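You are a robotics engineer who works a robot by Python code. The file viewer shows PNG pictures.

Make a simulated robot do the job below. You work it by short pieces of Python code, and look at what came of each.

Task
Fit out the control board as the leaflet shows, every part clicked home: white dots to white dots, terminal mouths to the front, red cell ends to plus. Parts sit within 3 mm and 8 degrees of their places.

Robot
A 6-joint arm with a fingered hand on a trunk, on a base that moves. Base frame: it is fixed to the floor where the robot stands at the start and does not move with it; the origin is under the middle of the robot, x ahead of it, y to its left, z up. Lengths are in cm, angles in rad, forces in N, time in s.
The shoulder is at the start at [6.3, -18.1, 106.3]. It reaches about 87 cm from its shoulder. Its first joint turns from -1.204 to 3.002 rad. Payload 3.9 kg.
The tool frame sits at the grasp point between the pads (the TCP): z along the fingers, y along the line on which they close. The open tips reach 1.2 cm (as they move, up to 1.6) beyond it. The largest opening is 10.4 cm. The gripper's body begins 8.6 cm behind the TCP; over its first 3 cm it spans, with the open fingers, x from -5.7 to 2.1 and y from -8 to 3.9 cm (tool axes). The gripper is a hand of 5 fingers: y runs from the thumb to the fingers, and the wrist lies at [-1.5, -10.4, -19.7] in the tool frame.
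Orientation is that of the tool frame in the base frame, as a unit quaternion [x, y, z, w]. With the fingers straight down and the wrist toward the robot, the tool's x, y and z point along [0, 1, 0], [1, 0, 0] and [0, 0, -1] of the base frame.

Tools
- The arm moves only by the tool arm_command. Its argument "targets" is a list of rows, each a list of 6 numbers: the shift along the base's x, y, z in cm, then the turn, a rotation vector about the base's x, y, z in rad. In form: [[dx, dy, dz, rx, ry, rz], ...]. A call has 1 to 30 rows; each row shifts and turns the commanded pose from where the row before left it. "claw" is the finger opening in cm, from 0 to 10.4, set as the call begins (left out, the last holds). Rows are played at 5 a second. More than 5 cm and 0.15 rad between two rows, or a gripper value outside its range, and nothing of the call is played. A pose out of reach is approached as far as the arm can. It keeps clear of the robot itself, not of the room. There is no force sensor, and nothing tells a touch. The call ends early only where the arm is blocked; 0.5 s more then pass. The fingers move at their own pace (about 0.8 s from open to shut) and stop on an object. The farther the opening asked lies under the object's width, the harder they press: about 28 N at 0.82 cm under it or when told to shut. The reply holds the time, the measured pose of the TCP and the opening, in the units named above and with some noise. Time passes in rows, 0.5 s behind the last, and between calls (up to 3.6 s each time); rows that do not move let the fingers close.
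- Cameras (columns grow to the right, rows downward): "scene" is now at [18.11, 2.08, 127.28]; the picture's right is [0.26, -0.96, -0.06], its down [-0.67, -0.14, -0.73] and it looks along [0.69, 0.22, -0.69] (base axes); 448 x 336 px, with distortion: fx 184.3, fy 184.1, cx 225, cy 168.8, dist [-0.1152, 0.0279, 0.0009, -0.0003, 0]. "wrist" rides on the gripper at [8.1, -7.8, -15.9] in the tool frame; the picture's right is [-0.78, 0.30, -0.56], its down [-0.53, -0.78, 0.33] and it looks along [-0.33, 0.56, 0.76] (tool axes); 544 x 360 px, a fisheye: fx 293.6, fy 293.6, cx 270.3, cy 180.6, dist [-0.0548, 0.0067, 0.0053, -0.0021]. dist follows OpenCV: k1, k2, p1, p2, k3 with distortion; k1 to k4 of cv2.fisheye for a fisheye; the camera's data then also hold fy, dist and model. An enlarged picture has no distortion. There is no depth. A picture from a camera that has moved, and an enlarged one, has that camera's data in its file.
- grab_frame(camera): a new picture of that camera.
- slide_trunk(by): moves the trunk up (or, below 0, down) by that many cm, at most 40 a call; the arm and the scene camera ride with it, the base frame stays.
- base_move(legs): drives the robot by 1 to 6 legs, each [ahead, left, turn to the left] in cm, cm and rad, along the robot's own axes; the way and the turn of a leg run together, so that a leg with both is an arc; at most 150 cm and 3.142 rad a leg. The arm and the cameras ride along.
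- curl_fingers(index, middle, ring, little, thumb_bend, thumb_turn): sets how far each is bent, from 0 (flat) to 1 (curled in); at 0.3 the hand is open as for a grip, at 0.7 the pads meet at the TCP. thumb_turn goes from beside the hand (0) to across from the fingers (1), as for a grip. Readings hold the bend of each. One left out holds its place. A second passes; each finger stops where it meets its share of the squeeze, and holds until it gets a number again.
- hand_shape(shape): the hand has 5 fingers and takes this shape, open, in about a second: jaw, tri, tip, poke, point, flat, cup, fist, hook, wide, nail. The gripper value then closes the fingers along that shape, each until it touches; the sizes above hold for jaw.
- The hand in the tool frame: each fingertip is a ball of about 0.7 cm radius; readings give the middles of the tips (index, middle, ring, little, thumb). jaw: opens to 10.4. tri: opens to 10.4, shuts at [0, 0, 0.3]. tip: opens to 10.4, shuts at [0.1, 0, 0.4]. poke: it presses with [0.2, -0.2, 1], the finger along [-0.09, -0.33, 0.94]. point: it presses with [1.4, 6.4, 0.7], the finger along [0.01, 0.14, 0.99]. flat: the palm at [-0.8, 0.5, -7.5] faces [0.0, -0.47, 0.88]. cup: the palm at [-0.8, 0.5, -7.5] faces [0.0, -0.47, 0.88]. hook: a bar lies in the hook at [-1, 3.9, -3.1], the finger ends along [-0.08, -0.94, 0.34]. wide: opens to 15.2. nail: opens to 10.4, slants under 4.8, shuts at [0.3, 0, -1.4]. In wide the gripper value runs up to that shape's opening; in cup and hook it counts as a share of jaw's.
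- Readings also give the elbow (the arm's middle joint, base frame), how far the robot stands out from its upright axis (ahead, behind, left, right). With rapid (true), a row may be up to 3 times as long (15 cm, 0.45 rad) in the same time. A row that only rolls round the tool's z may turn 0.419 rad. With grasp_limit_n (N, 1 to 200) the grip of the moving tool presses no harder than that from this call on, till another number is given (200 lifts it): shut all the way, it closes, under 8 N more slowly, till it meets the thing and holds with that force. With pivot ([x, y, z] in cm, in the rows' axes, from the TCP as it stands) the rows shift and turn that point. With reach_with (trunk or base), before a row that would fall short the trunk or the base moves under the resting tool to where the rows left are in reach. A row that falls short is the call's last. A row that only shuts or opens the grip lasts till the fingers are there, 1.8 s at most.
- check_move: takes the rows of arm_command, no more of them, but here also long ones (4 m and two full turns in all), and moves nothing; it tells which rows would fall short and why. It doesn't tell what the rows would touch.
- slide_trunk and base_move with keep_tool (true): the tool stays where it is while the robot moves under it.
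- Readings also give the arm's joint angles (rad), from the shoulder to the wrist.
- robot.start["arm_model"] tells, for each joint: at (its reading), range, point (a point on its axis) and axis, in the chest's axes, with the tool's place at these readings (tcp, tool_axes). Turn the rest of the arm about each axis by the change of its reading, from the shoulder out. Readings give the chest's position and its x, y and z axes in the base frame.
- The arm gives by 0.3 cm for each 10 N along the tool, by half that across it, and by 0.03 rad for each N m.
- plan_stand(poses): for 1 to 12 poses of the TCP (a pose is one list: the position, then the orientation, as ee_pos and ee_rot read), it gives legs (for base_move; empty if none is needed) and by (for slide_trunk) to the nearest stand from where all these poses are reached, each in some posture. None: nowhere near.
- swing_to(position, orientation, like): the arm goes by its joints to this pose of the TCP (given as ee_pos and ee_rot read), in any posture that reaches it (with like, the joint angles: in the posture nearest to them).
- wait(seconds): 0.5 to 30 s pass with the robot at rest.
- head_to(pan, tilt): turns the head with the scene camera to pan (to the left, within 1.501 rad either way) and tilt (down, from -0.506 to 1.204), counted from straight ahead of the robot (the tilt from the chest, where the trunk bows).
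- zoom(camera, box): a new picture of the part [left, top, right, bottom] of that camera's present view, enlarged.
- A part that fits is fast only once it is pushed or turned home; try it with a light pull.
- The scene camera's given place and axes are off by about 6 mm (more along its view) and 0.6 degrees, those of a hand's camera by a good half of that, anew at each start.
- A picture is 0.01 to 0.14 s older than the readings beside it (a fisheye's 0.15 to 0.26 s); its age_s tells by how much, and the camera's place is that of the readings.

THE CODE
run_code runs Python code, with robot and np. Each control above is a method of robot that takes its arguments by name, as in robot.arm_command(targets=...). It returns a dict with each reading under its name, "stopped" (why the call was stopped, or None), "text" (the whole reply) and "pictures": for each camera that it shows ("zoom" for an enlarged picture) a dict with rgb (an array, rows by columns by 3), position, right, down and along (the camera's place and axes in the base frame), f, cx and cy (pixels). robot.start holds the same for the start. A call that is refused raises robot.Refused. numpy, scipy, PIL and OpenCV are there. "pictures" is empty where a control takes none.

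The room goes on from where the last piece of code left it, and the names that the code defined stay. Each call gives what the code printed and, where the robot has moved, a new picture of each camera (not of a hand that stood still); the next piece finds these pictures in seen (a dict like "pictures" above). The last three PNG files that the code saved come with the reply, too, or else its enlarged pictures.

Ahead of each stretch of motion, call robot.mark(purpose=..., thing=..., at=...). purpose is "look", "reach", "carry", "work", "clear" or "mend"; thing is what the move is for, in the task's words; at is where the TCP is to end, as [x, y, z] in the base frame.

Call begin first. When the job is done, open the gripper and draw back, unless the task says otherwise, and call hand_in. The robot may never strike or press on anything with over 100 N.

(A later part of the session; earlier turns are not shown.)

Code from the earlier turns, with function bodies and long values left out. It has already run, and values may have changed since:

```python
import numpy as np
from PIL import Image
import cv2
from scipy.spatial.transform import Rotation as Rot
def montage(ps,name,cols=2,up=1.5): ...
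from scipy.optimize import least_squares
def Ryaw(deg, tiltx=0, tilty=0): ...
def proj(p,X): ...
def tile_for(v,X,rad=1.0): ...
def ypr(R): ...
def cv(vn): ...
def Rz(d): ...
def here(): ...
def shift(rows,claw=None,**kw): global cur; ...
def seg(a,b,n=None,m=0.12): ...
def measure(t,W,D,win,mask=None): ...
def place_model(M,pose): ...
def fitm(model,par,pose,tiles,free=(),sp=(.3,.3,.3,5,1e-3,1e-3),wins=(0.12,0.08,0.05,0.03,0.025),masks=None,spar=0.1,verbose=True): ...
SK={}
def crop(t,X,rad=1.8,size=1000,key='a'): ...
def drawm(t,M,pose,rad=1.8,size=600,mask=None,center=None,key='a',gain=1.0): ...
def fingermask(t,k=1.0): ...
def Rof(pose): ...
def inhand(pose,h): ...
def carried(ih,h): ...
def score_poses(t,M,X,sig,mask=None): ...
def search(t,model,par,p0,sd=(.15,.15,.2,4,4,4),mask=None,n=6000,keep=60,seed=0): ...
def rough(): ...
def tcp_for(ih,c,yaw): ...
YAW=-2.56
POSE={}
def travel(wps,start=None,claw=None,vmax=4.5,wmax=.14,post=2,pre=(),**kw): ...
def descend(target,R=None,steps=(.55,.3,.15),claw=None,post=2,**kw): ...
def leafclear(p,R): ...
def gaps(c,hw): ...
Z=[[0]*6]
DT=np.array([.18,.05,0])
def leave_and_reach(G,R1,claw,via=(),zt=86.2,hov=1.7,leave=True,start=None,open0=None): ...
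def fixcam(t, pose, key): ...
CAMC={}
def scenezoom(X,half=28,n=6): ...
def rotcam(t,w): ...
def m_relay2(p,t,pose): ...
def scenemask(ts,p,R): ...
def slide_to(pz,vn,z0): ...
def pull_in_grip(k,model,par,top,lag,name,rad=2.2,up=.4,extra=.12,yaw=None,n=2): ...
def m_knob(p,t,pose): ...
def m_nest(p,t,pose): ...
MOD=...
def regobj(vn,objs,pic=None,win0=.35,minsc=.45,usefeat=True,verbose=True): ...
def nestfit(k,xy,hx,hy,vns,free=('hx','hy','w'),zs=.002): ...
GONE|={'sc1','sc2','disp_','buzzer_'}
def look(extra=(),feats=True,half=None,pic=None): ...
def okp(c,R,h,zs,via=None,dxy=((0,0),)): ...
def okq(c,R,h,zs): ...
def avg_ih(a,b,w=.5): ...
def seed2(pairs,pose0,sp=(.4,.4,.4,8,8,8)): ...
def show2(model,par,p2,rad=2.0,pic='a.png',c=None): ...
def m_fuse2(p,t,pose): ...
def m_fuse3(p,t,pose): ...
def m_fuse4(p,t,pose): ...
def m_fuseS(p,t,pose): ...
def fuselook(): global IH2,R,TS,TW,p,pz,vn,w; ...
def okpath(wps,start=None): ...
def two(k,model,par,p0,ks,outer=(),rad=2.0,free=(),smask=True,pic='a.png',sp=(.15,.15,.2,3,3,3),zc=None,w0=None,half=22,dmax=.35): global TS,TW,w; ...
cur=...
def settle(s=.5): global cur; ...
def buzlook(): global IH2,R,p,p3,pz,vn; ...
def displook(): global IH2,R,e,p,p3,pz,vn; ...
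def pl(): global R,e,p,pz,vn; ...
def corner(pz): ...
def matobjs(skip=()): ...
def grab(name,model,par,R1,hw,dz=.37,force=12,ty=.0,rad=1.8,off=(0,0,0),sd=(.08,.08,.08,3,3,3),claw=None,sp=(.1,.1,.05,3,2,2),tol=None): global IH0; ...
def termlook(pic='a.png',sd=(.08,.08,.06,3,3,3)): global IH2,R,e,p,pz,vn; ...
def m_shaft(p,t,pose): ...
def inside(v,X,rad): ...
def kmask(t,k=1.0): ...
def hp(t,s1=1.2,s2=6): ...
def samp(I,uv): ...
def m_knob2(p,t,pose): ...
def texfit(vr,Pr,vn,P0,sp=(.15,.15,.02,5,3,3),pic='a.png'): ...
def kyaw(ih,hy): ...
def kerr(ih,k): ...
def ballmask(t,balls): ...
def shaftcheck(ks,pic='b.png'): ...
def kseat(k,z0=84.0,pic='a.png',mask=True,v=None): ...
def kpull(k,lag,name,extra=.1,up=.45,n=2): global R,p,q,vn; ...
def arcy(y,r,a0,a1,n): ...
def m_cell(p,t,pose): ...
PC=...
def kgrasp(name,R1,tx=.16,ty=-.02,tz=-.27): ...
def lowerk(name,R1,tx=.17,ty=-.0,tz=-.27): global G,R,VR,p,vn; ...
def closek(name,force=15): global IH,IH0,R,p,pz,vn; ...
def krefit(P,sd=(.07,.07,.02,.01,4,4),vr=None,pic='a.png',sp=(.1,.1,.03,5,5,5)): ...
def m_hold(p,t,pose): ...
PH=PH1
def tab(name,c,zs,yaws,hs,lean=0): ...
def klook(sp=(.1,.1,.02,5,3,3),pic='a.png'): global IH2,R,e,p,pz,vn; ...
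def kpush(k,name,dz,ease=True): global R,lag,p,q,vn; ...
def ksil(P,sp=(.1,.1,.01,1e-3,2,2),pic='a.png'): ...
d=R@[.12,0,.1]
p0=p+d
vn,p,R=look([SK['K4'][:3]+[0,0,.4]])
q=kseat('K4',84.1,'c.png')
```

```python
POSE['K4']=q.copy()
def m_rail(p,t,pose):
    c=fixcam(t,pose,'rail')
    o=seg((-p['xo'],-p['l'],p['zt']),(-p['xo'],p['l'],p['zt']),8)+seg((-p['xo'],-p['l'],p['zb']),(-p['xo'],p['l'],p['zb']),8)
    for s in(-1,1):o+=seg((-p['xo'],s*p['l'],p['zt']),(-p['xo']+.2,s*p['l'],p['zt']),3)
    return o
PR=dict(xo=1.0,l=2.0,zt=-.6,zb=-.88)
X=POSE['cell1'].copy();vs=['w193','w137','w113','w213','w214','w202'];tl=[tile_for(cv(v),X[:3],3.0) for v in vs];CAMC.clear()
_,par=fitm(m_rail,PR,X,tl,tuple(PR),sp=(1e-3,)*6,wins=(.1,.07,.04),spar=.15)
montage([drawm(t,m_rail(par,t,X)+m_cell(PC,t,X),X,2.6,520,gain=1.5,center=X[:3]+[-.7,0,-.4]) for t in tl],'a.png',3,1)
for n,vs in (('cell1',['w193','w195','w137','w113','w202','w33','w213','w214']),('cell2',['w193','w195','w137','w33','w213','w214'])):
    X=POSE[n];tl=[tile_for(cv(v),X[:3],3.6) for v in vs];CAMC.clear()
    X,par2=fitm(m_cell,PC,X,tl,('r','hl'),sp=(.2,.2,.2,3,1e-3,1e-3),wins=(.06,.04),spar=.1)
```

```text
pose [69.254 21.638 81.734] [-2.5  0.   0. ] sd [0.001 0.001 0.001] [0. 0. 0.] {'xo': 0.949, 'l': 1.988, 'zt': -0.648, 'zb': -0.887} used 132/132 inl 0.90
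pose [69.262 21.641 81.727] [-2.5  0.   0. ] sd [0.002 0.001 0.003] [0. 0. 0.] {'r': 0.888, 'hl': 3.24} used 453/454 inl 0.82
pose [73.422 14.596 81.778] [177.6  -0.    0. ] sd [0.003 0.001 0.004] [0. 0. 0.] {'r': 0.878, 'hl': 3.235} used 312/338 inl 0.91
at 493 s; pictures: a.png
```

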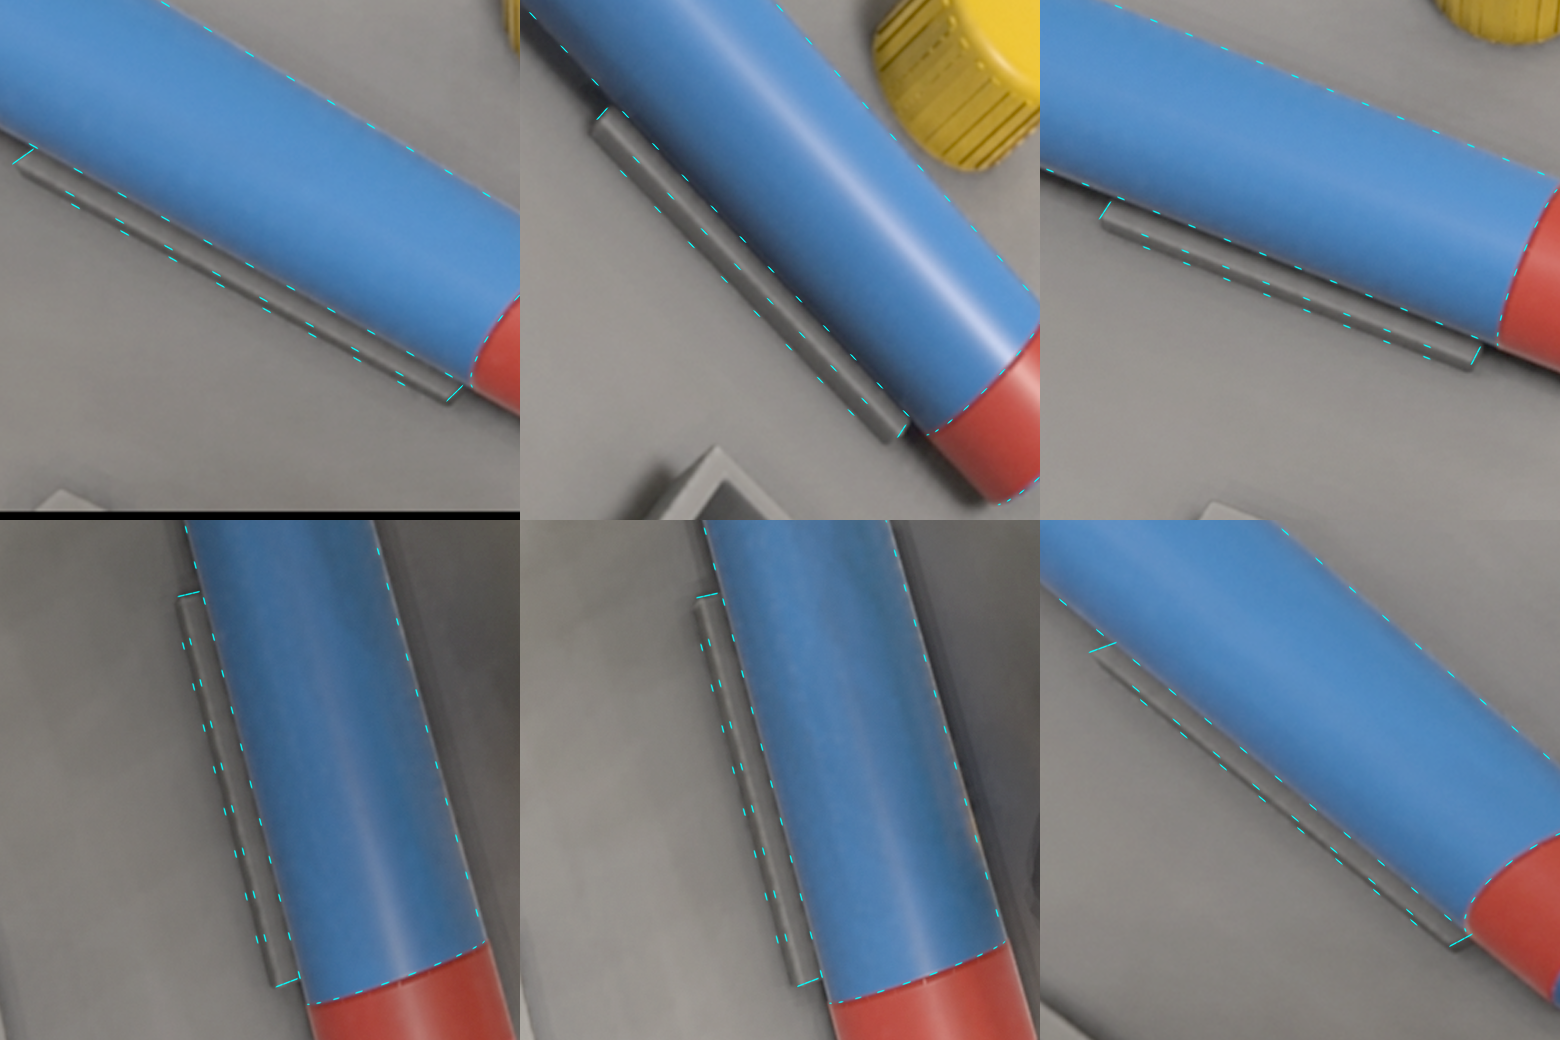

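```python
HPOLY=np.array([(283,292),(277,262),(294,228),(298,212),(304,196),(294,178),(303,148),(345,120),(560,120),(560,380),(400,380),(370,277),(320,298)],np.float32)
def handmask(t,v=None,k=1.05,index=True):
    full=cv(v or vn)['full'];m0=kmask(t,k) if index else fingermask(t,k)
    def m(uv):
        d=((uv[:,0]-t['cx'])/t['f'])[:,None]*t['right']+((uv[:,1]-t['cy'])/t['f'])[:,None]*t['down']+t['along']
        U=proj(full,t['position']+20*d)
        return m0(uv)|np.array([cv2.pointPolygonTest(HPOLY,(float(a),float(b)),False)>=0 for a,b in U])
    return m
def cellfit(P,sd=(.1,.1,.005,1,.01,.01),sp=(.15,.15,.01,2,1e-3,1e-3),pic='a.png',rad=4.2,srch=True):
    t=tile_for(cv(vn),P[:3],3.8);mk=handmask(t);CAMC.clear()
    P1,sc=search(t,m_cell,PC,P,sd,mk,n=2500) if srch else (P,0)
    x,_=fitm(m_cell,PC,P1,[t],sp=sp,wins=(.06,.04,.03),masks=[mk]);print('  moved',(x-P)[:3].round(3),(x-P)[3:].round(1),'score %.2f'%sc)
    if pic:Image.fromarray(drawm(t,m_cell(PC,t,x),x,rad,1000,mask=mk,gain=1.4,center=x[:3])).save(pic)
    return x
R1=Ryaw(-2.5);G=POSE['cell1'][:3]-R1@[.10,-.02,.36];p,R=here();print(G,leafclear(G,R1).min())
print(okpath([(p+[0,0,2.3],R),(G+[-1,3,3.7],R1),(G+[0,0,2],R1),(G-[0,0,.3],R1)]))
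robot.mark(purpose='reach',thing='first cell',at=G.tolist())
SKIP=set()
leave_and_reach(G,R1,2.6,hov=1.8,zt=86.4);settle()
vn,p,R=look([POSE['cell1'][:3]],half=80);x=cellfit(POSE['cell1']);print((R.T@(x[:3]-p)).round(3))
```

```text
[69.26979934 21.53757161 82.09439024] 5.20085508667299
ok
t 496.6 ee [69.31, 21.86, 84.12] [-2.27  0.23  0.73] w 2.54 tips [-0.05, 2.05, 0.46] [-0.18, -2.25, 0.24]
  q [ 0.08  0.75  0.    1.56  0.36 -1.09  0.68]
w238 dv [0.03 0.17 0.  ] [ 0.7 -2.7 -2.5] cell1 0.01 nlong 0.01 nA 0.01 nDi 0.00 nD 0.01 sbuz 0.02 | tcp [69.262 21.558 84.098] [-1.95 -0.    0.29]
pose [69.249 21.655 81.739] [-2.6  0.   0. ] sd [0.006 0.006 0.01 ] [0.2 0.  0. ] {} used 40/58 inl 0.75
  moved [-0.005  0.017  0.005] [-0.1 -0.   0. ] score 0.75
[ 0.085 -0.016  2.359]
at 497 s; pictures: scene, wrist, a.png
```

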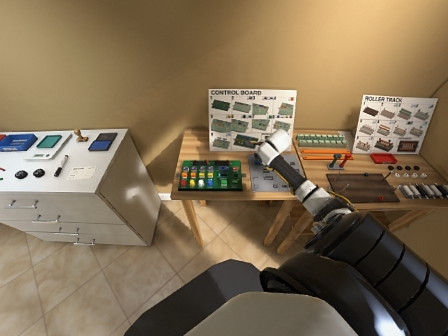

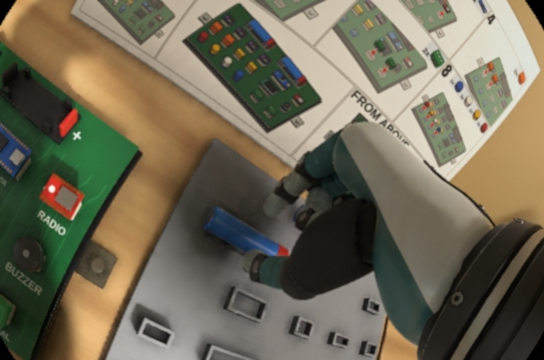

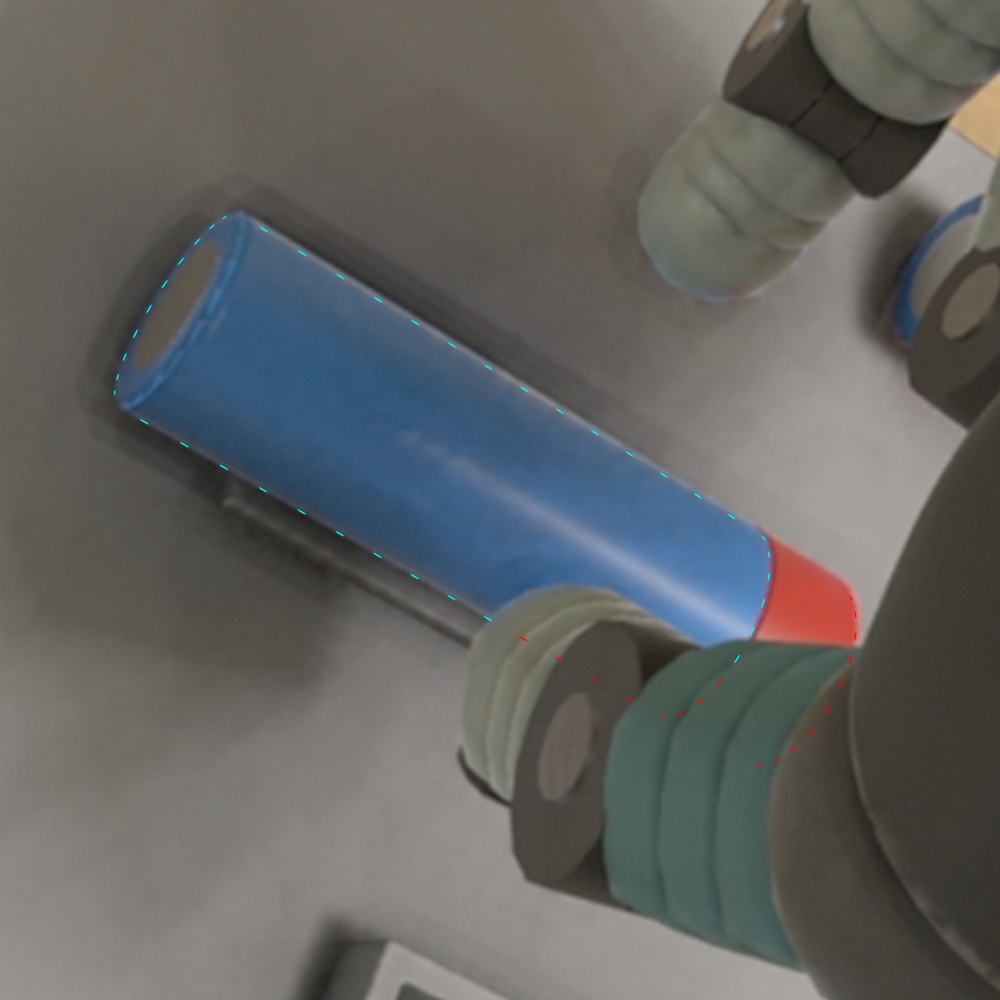

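```python
POSE['cell1']=x;G=x[:3]-R1@[.10,-.02,.36]
descend(G,R1,(.3,.3,.25,.15),post=1);settle()
vn,p,R=look([POSE['cell1'][:3]],half=80);x=cellfit(POSE['cell1']);print((R.T@(x[:3]-p)).round(3));gaps(x[:3],.885)
_mc=m_cell
def m_cell(p,t,pose):
    o=_mc(p,t,pose);c=fixcam(t,pose,'cell')
    for s in(-1,1):
        if s*c[1]>p['hl']+3: o+=arcy(s*(p['hl']+p['hm']),p['rm'],0,2*np.pi*13/14,14)
    return o
PC.update(rm=.63,hm=0.01)
tl=[tile_for(cv(v),x[:3],3.8) for v in (vn,'w238','w202','w193','w213')];CAMC.clear()
_,par=fitm(m_cell,PC,x,tl,('rm','hm'),sp=(.05,.05,.05,1,1e-3,1e-3),wins=(.05,.03),masks=[handmask(tl[0]),handmask(tl[1],'w238'),None,None,None]);PC=par
MOD['cell1']=(m_cell,PC);MOD['cell2']=(m_cell,PC)
x=cellfit(x,srch=False);print((R.T@(x[:3]-p)).round(3))
```

```text
t 498.3 ee [69.3, 21.95, 82.13] [-3.08  0.15  0.49] w 2.54 tips [-0.05, 2.05, 0.46] [-0.18, -2.25, 0.24]
w239 dv [0.22 0.08 0.04] [-1.4 -3.  -2.5] cell1 0.02 nDi 0.00 nD 0.01 sbuz 0.02 | tcp [69.312 21.605 82.106] [-2.7   0.22  0.08]
pose [69.287 21.662 81.741] [-1.7  0.   0. ] sd [0.006 0.006 0.01 ] [0.2 0.  0. ] {} used 35/58 inl 0.71
  moved [0.038 0.007 0.001] [ 0.9  0.  -0. ] score 0.69
[ 0.055 -0.026  0.366]
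  part in tool [ 0.06 -0.03  0.37] gap index 0.49 thumb 0.59
pose [69.261 21.644 81.722] [-2.4  0.   0. ] sd [0.002 0.002 0.004] [0. 0. 0.] {'rm': 0.592, 'hm': 0.012} used 303/346 inl 0.77
pose [69.288 21.659 81.742] [-1.9  0.   0. ] sd [0.007 0.005 0.01 ] [0.1 0.  0. ] {} used 49/72 inl 0.73
  moved [ 0.001 -0.003  0.001] [-0.3  0.  -0. ] score 0.00
[ 0.053 -0.025  0.365]
at 499 s; pictures: scene, wrist, a.png
```

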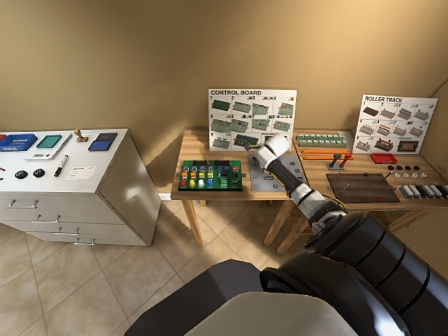

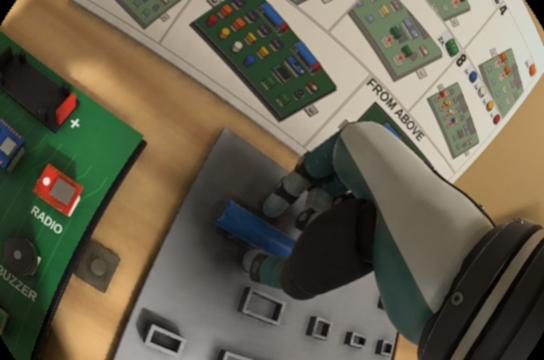

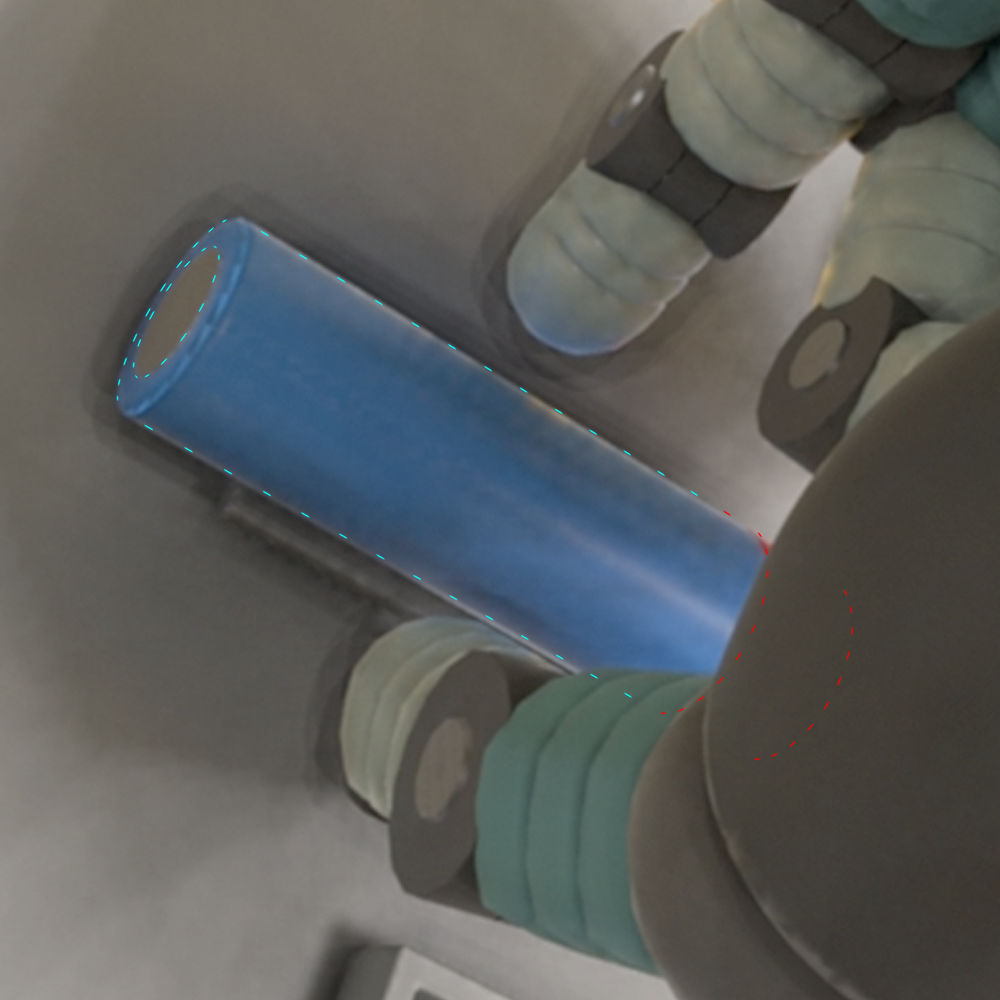

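```python
x0=POSE['cell1'].copy();SKIP={'cell1'}
shift(Z,claw=0,grasp_limit_n=12);GONE.add('cell1')
vn,p,R=look([x0[:3]],half=80);pz=cellfit(x0,sd=(.08,.08,.02,2,1,.01),sp=(.15,.15,.03,3,1,1e-3));IH=inhand(pz,here());print(IH[0].round(3))
```

```text
t 500.1 ee [69.3, 21.93, 82.15] [-3.08  0.15  0.49] w 1.04 tips [0.23, 1.23, 0.47] [0.01, -1.39, 0.27]
w240 dv [0.2  0.08 0.06] [-1.4 -2.7 -2.8] nDi 0.00 nD 0.01 sbuz 0.02 | tcp [69.337 21.593 82.105] [-2.71  0.2   0.05]
pose [69.274 21.704 81.766] [-1.7  0.5  0. ] sd [0.016 0.01  0.029] [0.2 0.3 0. ] {} used 41/72 inl 0.71
  moved [0.025 0.048 0.026] [0.9 0.5 0. ] score 0.62
[ 0.108 -0.068  0.339]
at 500 s; pictures: scene, wrist, a.png
```

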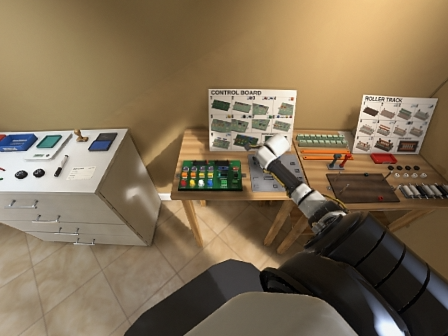

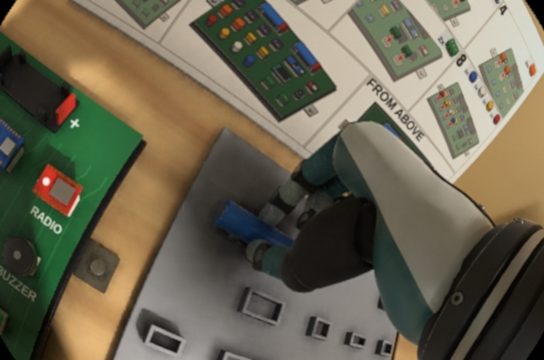

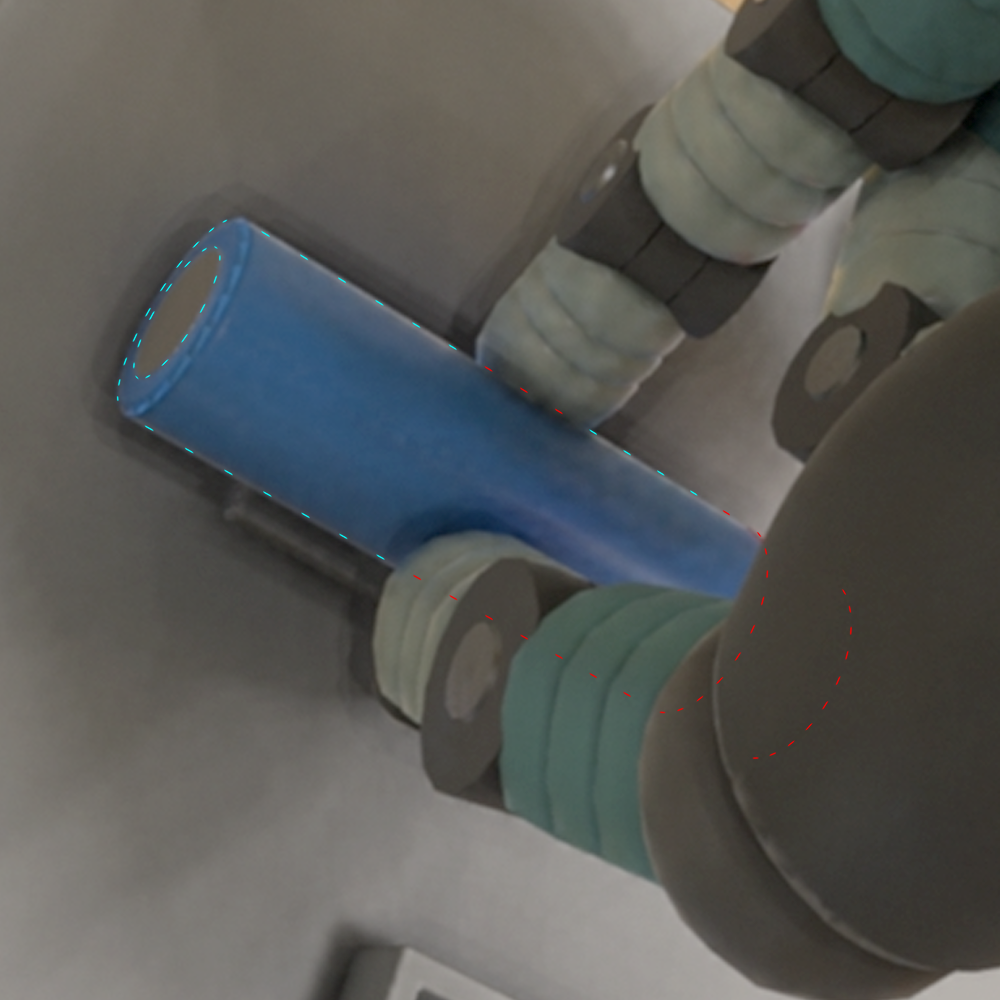

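```python
pz[4]=0;pz[3]=-2.2;pz[2]=81.75;IH=inhand(pz,here());KK='H1';Z0=IH[0][2];HZ=83.17
tp,tR=tcp_for(IH,np.r_[SK[KK][:2],HZ+1.85],YAW);print(tp,ypr(tR))
robot.mark(purpose='carry',thing='first cell',at=(tp-[0,0,1.85]).tolist())
p,R=here()
wps=[(p+[0,0,.5],R,.5),(p+[0,0,1.5],R),(p+[0,1.5,3.6],R),(np.r_[69.5,30,86.4],R),(np.r_[tp[:2]-[0,2.0],86.3],tR),(tp+[0,0,.4],tR,2.0),(tp,tR)]
travel(wps,vmax=4);settle();zc=None
vn,p,R=look([carried(IH,rough())[:3],SK[KK][:3]+[0,2,.6]],half=85)
pz=cellfit(carried(IH,here()),sd=(.08,.08,.02,2,2,.01),sp=(.1,.1,.03,3,3,1e-3));IH2=inhand(pz,here());print(IH2[0].round(3))
z=scenezoom(SK[KK][:3]+[0,0,1.5],24,6);Image.fromarray(cv2.resize(np.clip(z['rgb'],0,255).astype(np.uint8),(1200,900),interpolation=cv2.INTER_CUBIC)).save('b.png')
```

```text
[69.89274154 50.33420285 85.37451556] [-3.07  0.19  0.05]
t 503.3 ee [69.8, 50.69, 85.4] [-3.49  0.07  0.25] w 1.04 tips [0.13, 1.15, 0.41] [0.01, -1.39, 0.27]
  q [ 0.6   0.01  0.    1.17 -0.37 -1.23  0.65]
w241 n 13 rms 0.005 max 0.017 dv [0.05 0.2  0.12] [-0.7 -1.   1.2]
  map tcp [69.86  50.368 85.221] [-3.26 -0.09 -0.16]
pose [69.752 50.527 84.858] [-0.6  0.7 -0.3] sd [0.014 0.01  0.028] [0.2 0.4 0. ] {} used 40/72 inl 0.65
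  moved [-0.047  0.049 -0.008] [2.2 0.9 0. ] score 0.71
[ 0.154 -0.118  0.363]
at 504 s; pictures: scene, wrist, a.png, b.png
```

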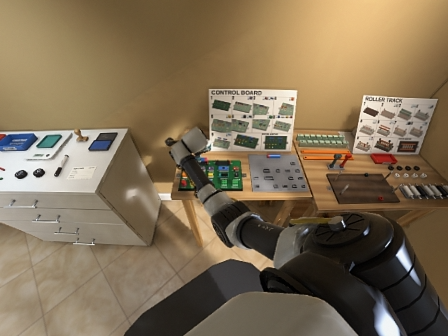

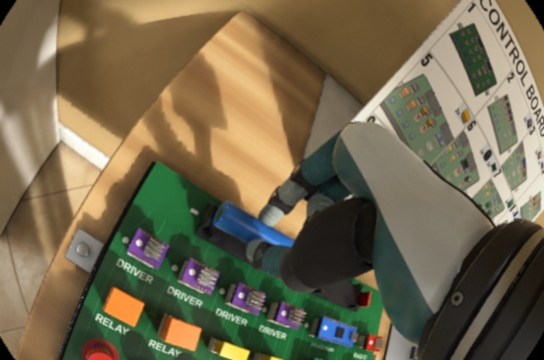

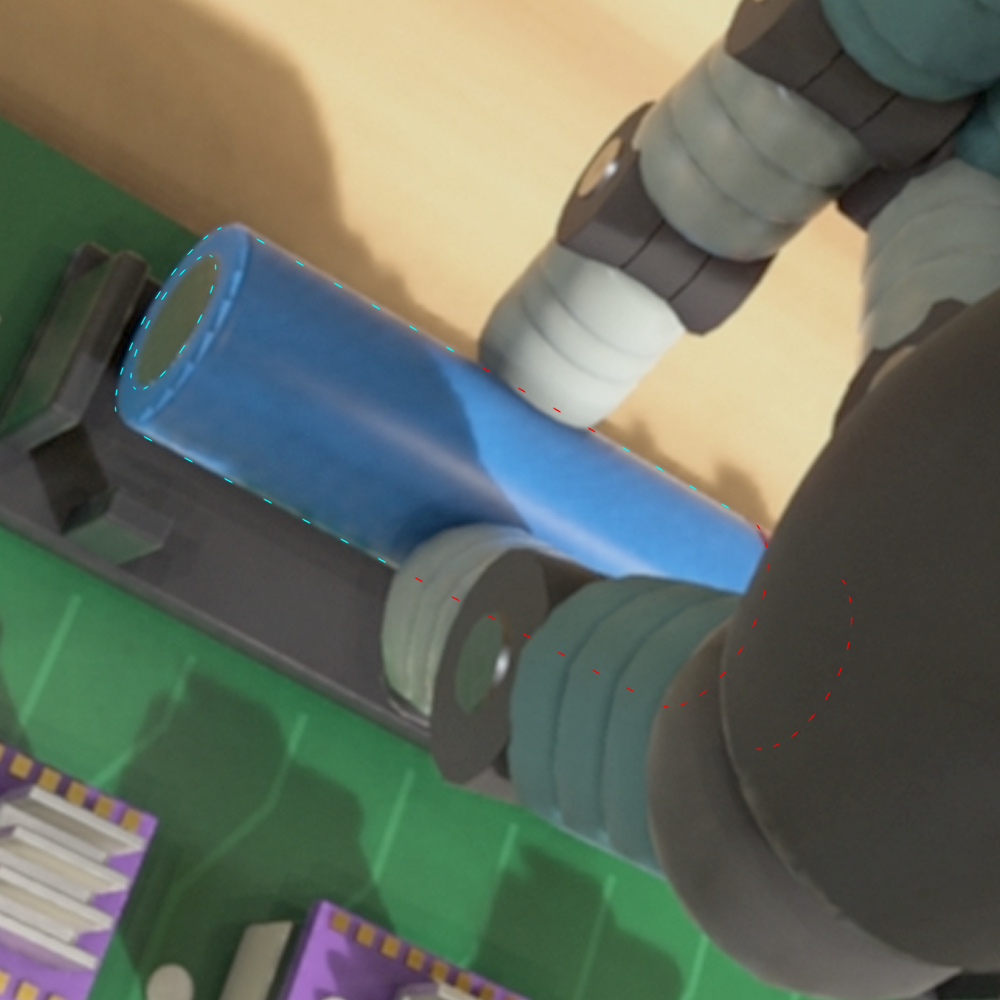

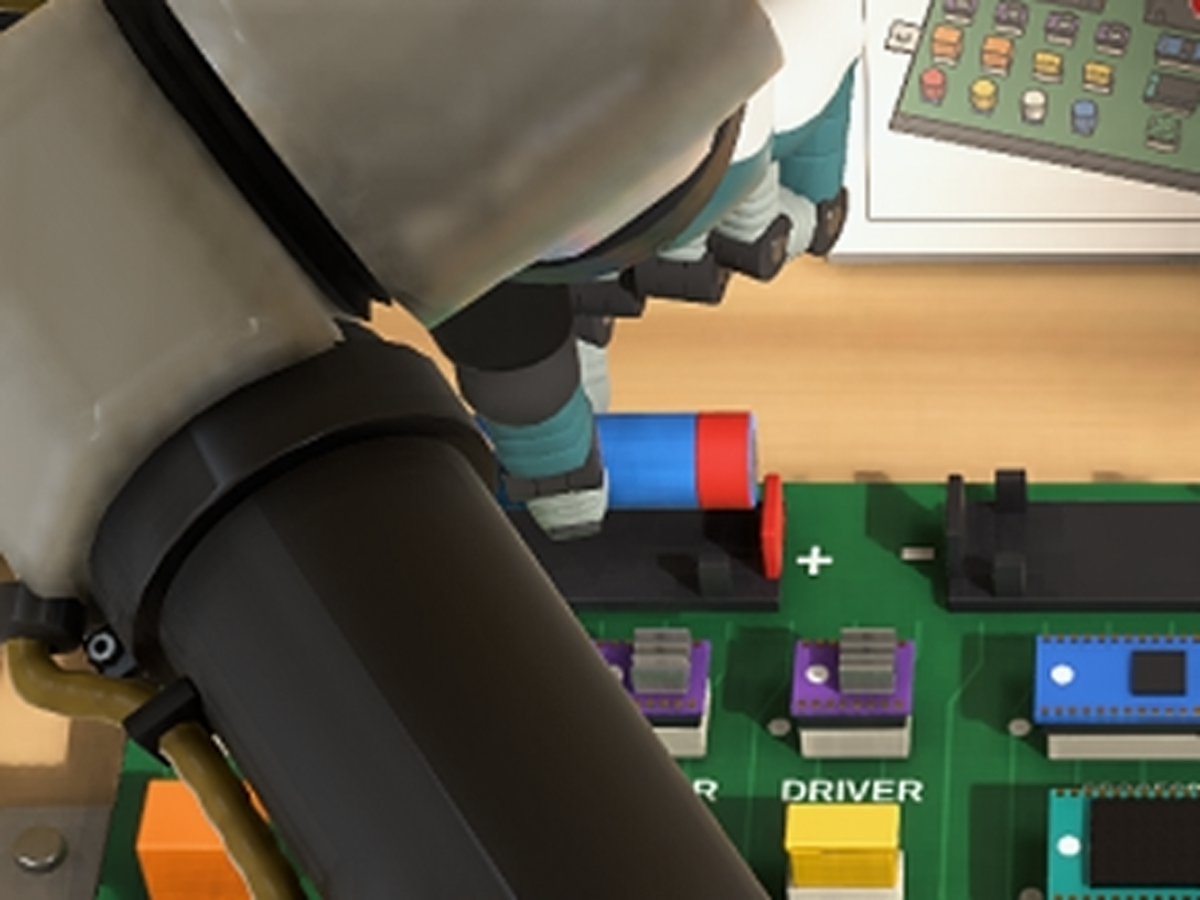

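```python
def regscene2(z,W,D,w0=None):
    t=dict(z);t['rgb']=np.clip(z['rgb'],0,255).astype(np.uint8)
    if w0 is None:
        M=np.c_[W,D];g=np.arange(-1.4,1.41,.04);X=np.array([np.r_[a*t['right']+b*t['down'],0,0,0] for a in g for b in g])
        sc=score_poses(t,M,X,1.0,None);sft=X[sc.argmax(),:3];v=W.mean(0)-t['position'];w0=np.cross(v+sft,v)/np.dot(v,v)
    w=np.array(w0)
    for win in(.12,.08,.06):
        tt=rotcam(t,w);m=measure(tt,W,D,win,None)
        s=least_squares(lambda x:np.r_[((proj(rotcam(t,x),W)-m[0])*m[1]).sum(1)*m[2]/.4,(x-w0)/.01],w,loss='cauchy',x_scale=1e-3);w=s.x
    r=s.fun[:-3][m[2]>0];print('scene reg',(w*1e3).round(2),'n',len(r),'inl %.2f'%(np.abs(r)<1.5).mean());return rotcam(t,w),w
def holdedges(z,sel):
    Ws=[place_model(m_hold(PH,z,SK[k]),SK[k]) for k in('H1','H2')];W=np.vstack([a for a,b in Ws]);D=np.vstack([b for a,b in Ws]);i=sel(W);return W[i],D[i]
z=scenezoom([69.6,46,83],24,8);z['rgb']=np.clip(z['rgb'],0,255);CAMC.clear()
W,D=holdedges(z,lambda W:(W[:,1]<50)&((W[:,1]<47.3)|(W[:,0]<69.3))&(W[:,1]>38.5))
ts,w=regscene2(z,W,D)
def cell2view(P,ts,ysel,pic='a.png',sp=(.1,.1,.1,3,3,1e-3),W=W,D=D):
    t=tile_for(cv(vn),P[:3],3.8);mk=handmask(t)
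    a,b=[proj(ts,P[:3]+Rof(P)@[0,y,0])[0][0] for y in ysel];lo,hi=min(a,b),max(a,b);sm=lambda uv:(uv[:,0]<lo)|(uv[:,0]>hi)
    x,_=fitm(m_cellb,PC,P,[t,ts],sp=sp,wins=(.1,.06,.04),masks=[mk,sm])
    i2=drawm(ts,m_cellb(PC,ts,x),x,4.2,800,mask=sm,gain=1.8,center=x[:3]+[0,-2,-1]);im,A=crop(ts,x[:3]+[0,-2,-1],4.2,800,'a')
    for u in proj(ts,W)@A[:,:2].T+A[:,2]:cv2.circle(i2,(int(round(u[0])),int(round(u[1]))),1,(255,255,0),-1)
    montage([drawm(t,m_cellb(PC,t,x),x,4.2,800,mask=mk,gain=1.4,center=x[:3]),i2],pic,2,1);return x
def m_cellb(p,t,pose):
    o=m_cell(p,t,pose);c=fixcam(t,pose,'cell');a=np.arctan2(c[2],c[0]);h=np.arccos(p['r']/np.hypot(c[0],c[2]));r=p['r']+.015
    for s in(-1,1):
        b=a+s*h;o+=seg((r*np.cos(b),-p['hl']+.1,r*np.sin(b)),(r*np.cos(b),-p['yb'],r*np.sin(b)),4,.15)
    return o
pz2=cell2view(pz,ts,(-.7,-4));IH2=inhand(pz2,here());print(IH2[0].round(3),'err',(SK[KK]-pz2)[:2].round(3))
```

```text
scene reg [  4.29  -6.   -12.3 ] n 90 inl 0.79
pose [69.823 50.472 84.69 ] [-0.6  0.5 -0.3] sd [0.012 0.006 0.018] [0.2 0.3 0. ] {} used 88/160 inl 0.82
[ 0.104 -0.044  0.53 ] err [ 0.007 -0.027]
at 504 s; pictures: a.png
```

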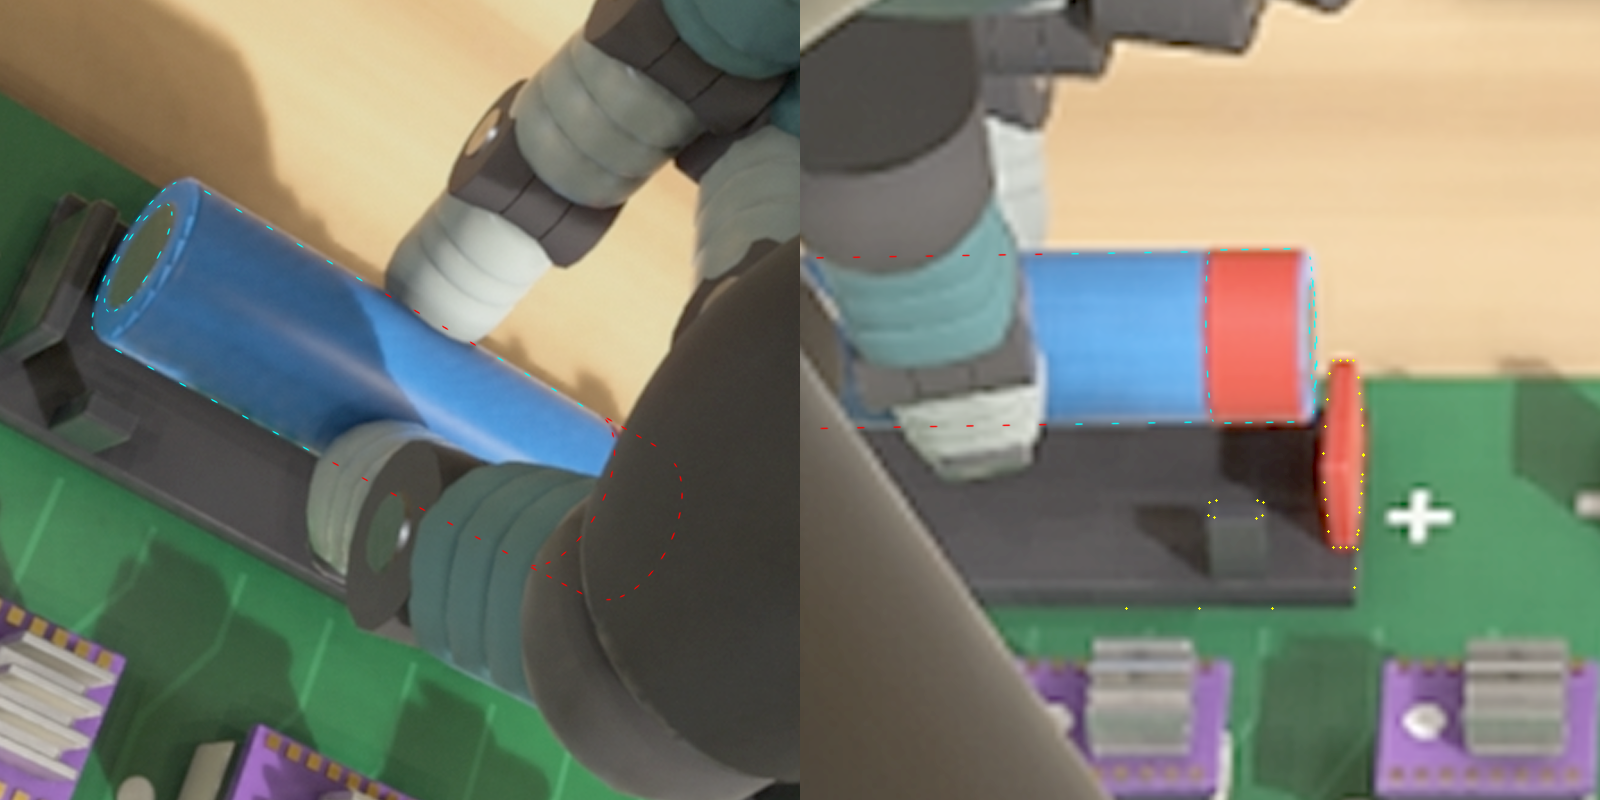

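```python
def cmove(P,k,dz,yaw=YAW,level=True):
    ih=inhand(P,here());p,R=here();Rc=Rof(P);ax=Rc[:,1];want=Rz(yaw)[:,1];rv=np.cross(ax,want)
    if not level: rv=np.array([0,0,rv[2]])
    R2=Rot.from_rotvec(rv).as_matrix()@R;tp=np.r_[SK[k][:2],P[2]+dz]-R2@ih[0];d=tp+R2@DT-(p+R@DT);return np.r_[d,rv],ih
def clook(ysel=(-.7,-4),sp=(.1,.1,.1,3,3,1e-3),sd=(.06,.06,.02,1,1.5,.01)):
    global vn,p,R,pz,IH2,ts,w
    vn,p,R=look([carried(IH,rough())[:3],SK[KK][:3]+[0,2,.6]],half=85)
    if zc:print('lag %.2f'%(p[2]-zc))
    P=cellfit(carried(IH,here()),sd=sd,sp=(.1,.1,.02,2,2,1e-3),pic=None)
    z=scenezoom(SZC,24,8);ts,w=regscene2(z,W,D);pz=cell2view(P,ts,ysel,sp=sp,W=W,D=D);IH2=inhand(pz,here())
    print('  in hand',IH2[0].round(3),'err',(SK[KK]-pz)[:2].round(3),'yaw err %.1f pitch %.1f z %.2f'%(YAW-pz[3],pz[4],pz[2]))
SZC=[69.6,46,83]
row,IH=cmove(pz2,'H1',-.12);print(row.round(3))
shift([row]+Z);settle();clook()
```

```text
[ 0.009 -0.025 -0.121 -0.008  0.    -0.033]
t 504.5 ee [69.81, 50.66, 85.16] [-5.27  0.42 -0.22] w 1.04 tips [0.13, 1.15, 0.41] [0.01, -1.39, 0.27]
w242 n 13 rms 0.005 max 0.015 dv [-0.01  0.08  0.03] [ 0.7 -1.2 -0.1]
  map tcp [69.898 50.27  85.059] [-5.07  0.17 -0.59]
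pose [69.835 50.384 84.522] [-2.9  0.8 -0. ] sd [0.01  0.009 0.019] [0.2 0.4 0. ] {} used 40/72 inl 0.82
  moved [-0.027  0.013 -0.006] [-0.5  0.7 -0. ] score 0.71
scene reg [  4.66  -6.01 -12.57] n 91 inl 0.77
pose [69.797 50.373 84.607] [-3.6 -0.8 -0. ] sd [0.01  0.006 0.016] [0.2 0.3 0. ] {} used 88/160 inl 0.82
  in hand [ 0.098 -0.109  0.452] err [0.033 0.073] yaw err 1.1 pitch -0.8 z 84.61
at 505 s; pictures: scene, wrist, a.png
```

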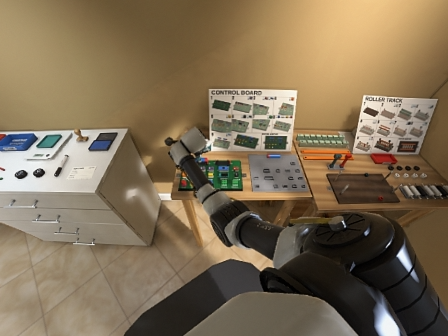

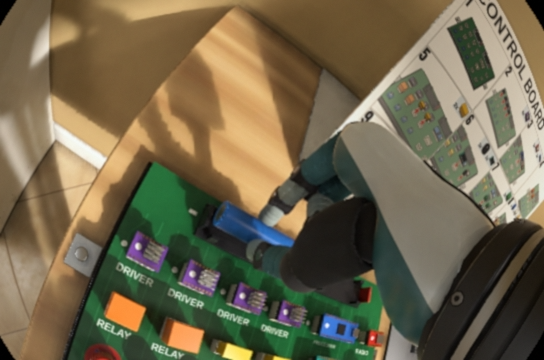

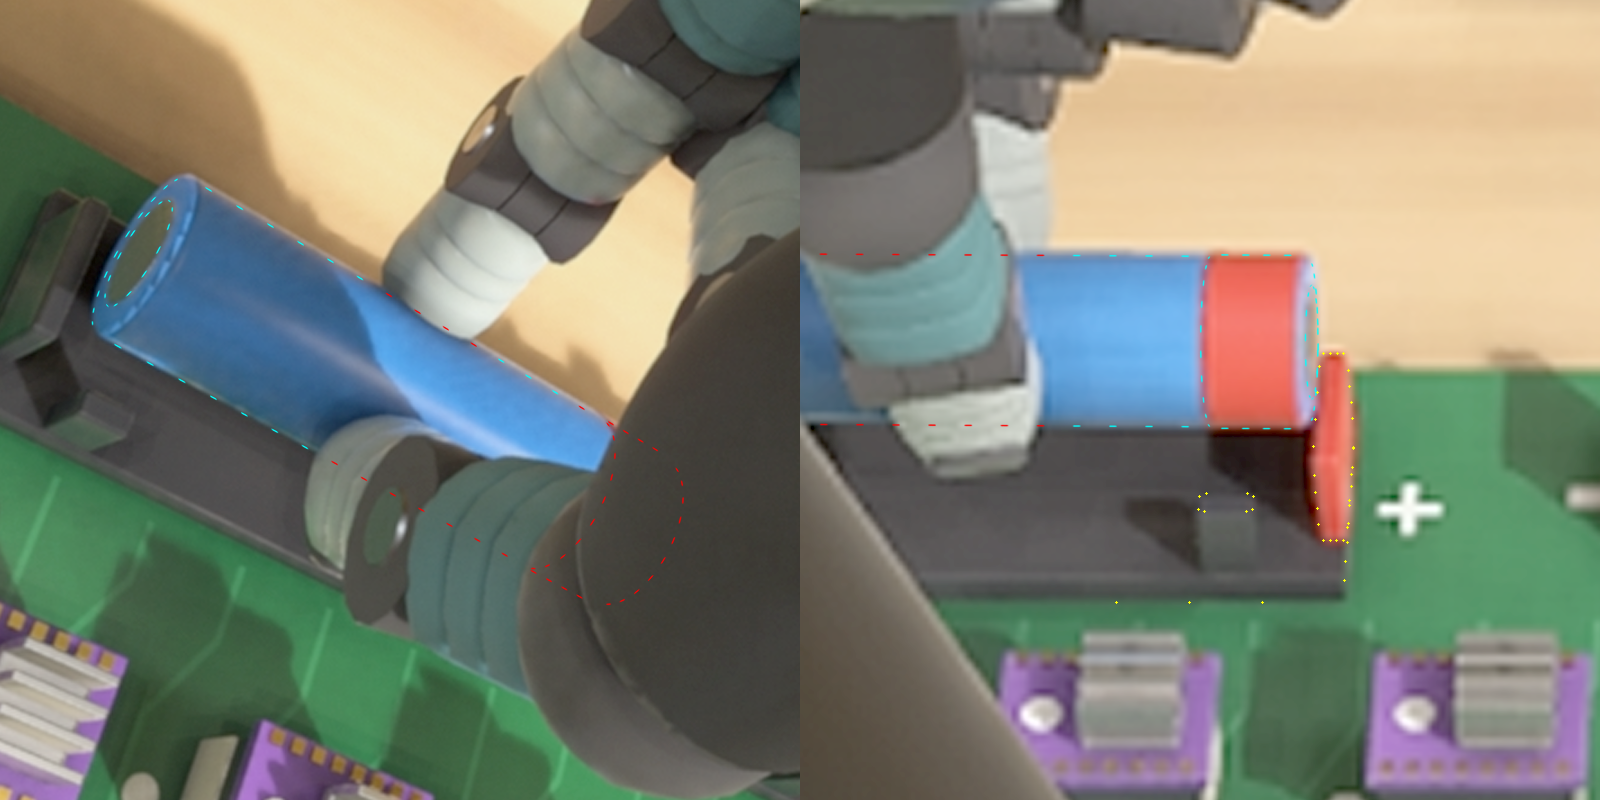

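```python
P=pz.copy();P[:3]=[69.812,50.378,84.575];P[3]=-3.1;P[4]=0;IH=inhand(P,here());p,R=here();zc=p[2]-.55
shift([[.018,.066,0],[0,0,0],[0,0,-.15],[0,0,-.2],[0,0,-.2]]+Z);settle();clook()
```

```text
t 506.3 ee [69.93, 50.64, 84.71] [-5.35  0.25 -0.23] w 1.14 tips [0.13, 1.15, 0.41] [0.07, -1.37, 0.28]
w243 n 12 rms 0.005 max 0.015 dv [0.02 0.09 0.05] [ 0.5 -0.6 -0.7]
  map tcp [69.954 50.356 84.538] [-5.07  0.11 -0.59]
lag 0.03
pose [69.906 50.509 84.063] [-4.6  4.6 -0.1] sd [0.011 0.011 0.019] [0.3 0.5 0. ] {} used 38/72 inl 0.66
  moved [0.038 0.045 0.01 ] [-1.5  4.6 -0. ] score 0.66
scene reg [  3.91  -6.01 -11.65] n 90 inl 0.84
pose [69.884 50.522 84.068] [-5.1  5.  -0.1] sd [0.013 0.006 0.017] [0.3 0.3 0. ] {} used 88/160 inl 0.81
  in hand [ 0.164 -0.084  0.468] err [-0.054 -0.077] yaw err 2.5 pitch 5.0 z 84.07
at 507 s; pictures: scene, wrist, a.png
```

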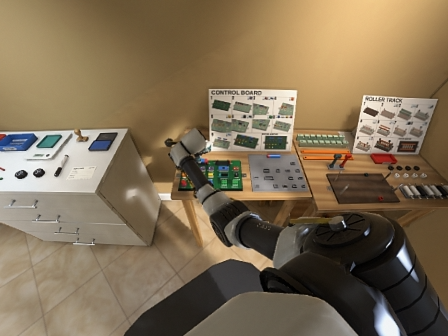

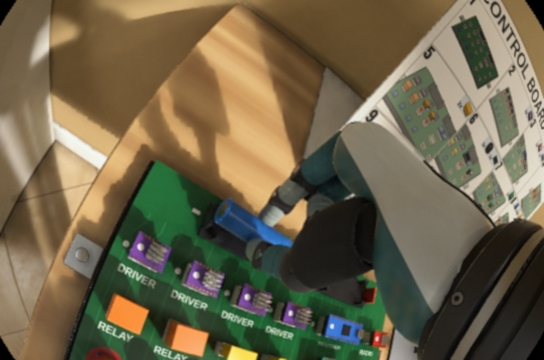

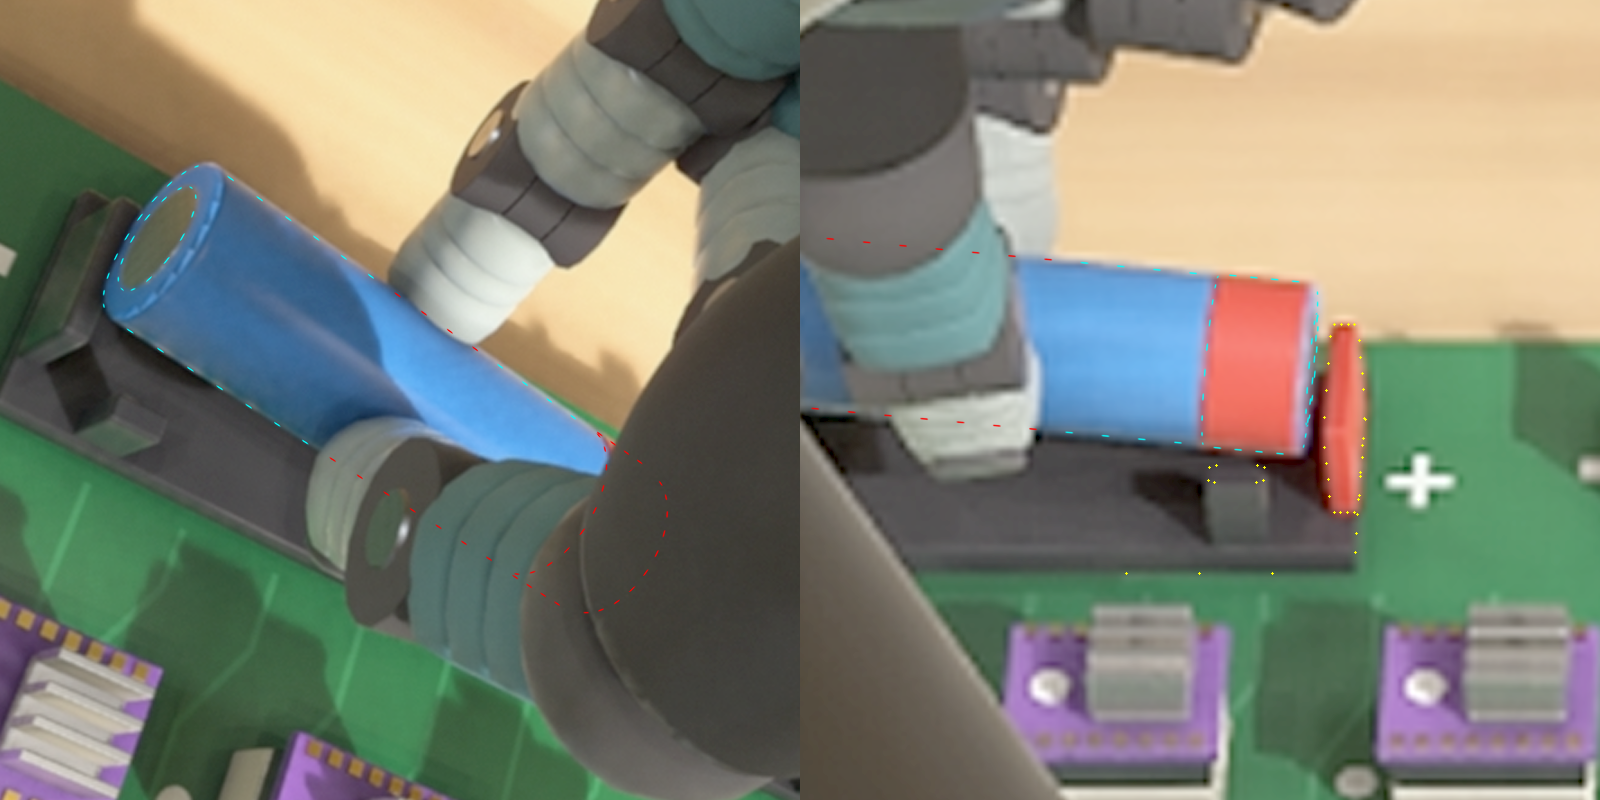

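```python
row,IH=cmove(pz,'H1',0);print(row.round(3));p,R=here()
robot.mark(purpose='mend',thing='first cell',at=(p+row[:3]+[0,0,-.3]).tolist())
r1=np.array([-.05,-.11,0,0,0,row[5]]);r2=row-r1
shift([r1,[0]*6,r2*.5,r2*.5,[0,0,-.15],[0,0,-.15]]+Z);zc=p[2]+row[2]-.3;settle();clook(sd=(.06,.06,.03,1.5,3,.01))
```

```text
[-0.054 -0.03  -0.003 -0.087  0.004  0.044]
t 508.4 ee [69.94, 50.71, 84.47] [-2.75  0.28 -5.02] w 1.14 tips [0.13, 1.15, 0.41] [0.07, -1.37, 0.28]
w244 n 11 rms 0.004 max 0.013 dv [0.2  0.1  0.16] [-0.3 -0.2 -0.2]
  map tcp [69.912 50.319 84.344] [-2.44  0.28 -5.46]
lag 0.11
pose [69.832 50.498 83.853] [-3.  -2.4  0.3] sd [0.011 0.011 0.019] [0.2 0.4 0. ] {} used 36/72 inl 0.78
  moved [-0.002  0.056 -0.01 ] [-0.5 -2.6 -0. ] score 0.55
scene reg [  5.04  -6.04 -13.07] n 92 inl 0.77
pose [69.888 50.466 83.805] [-2.2 -3.4  0.3] sd [0.01  0.006 0.015] [0.2 0.3 0. ] {} used 85/160 inl 0.91
  in hand [ 0.197 -0.03   0.522] err [-0.058 -0.02 ] yaw err -0.3 pitch -3.4 z 83.81
at 509 s; pictures: scene, wrist, a.png
```

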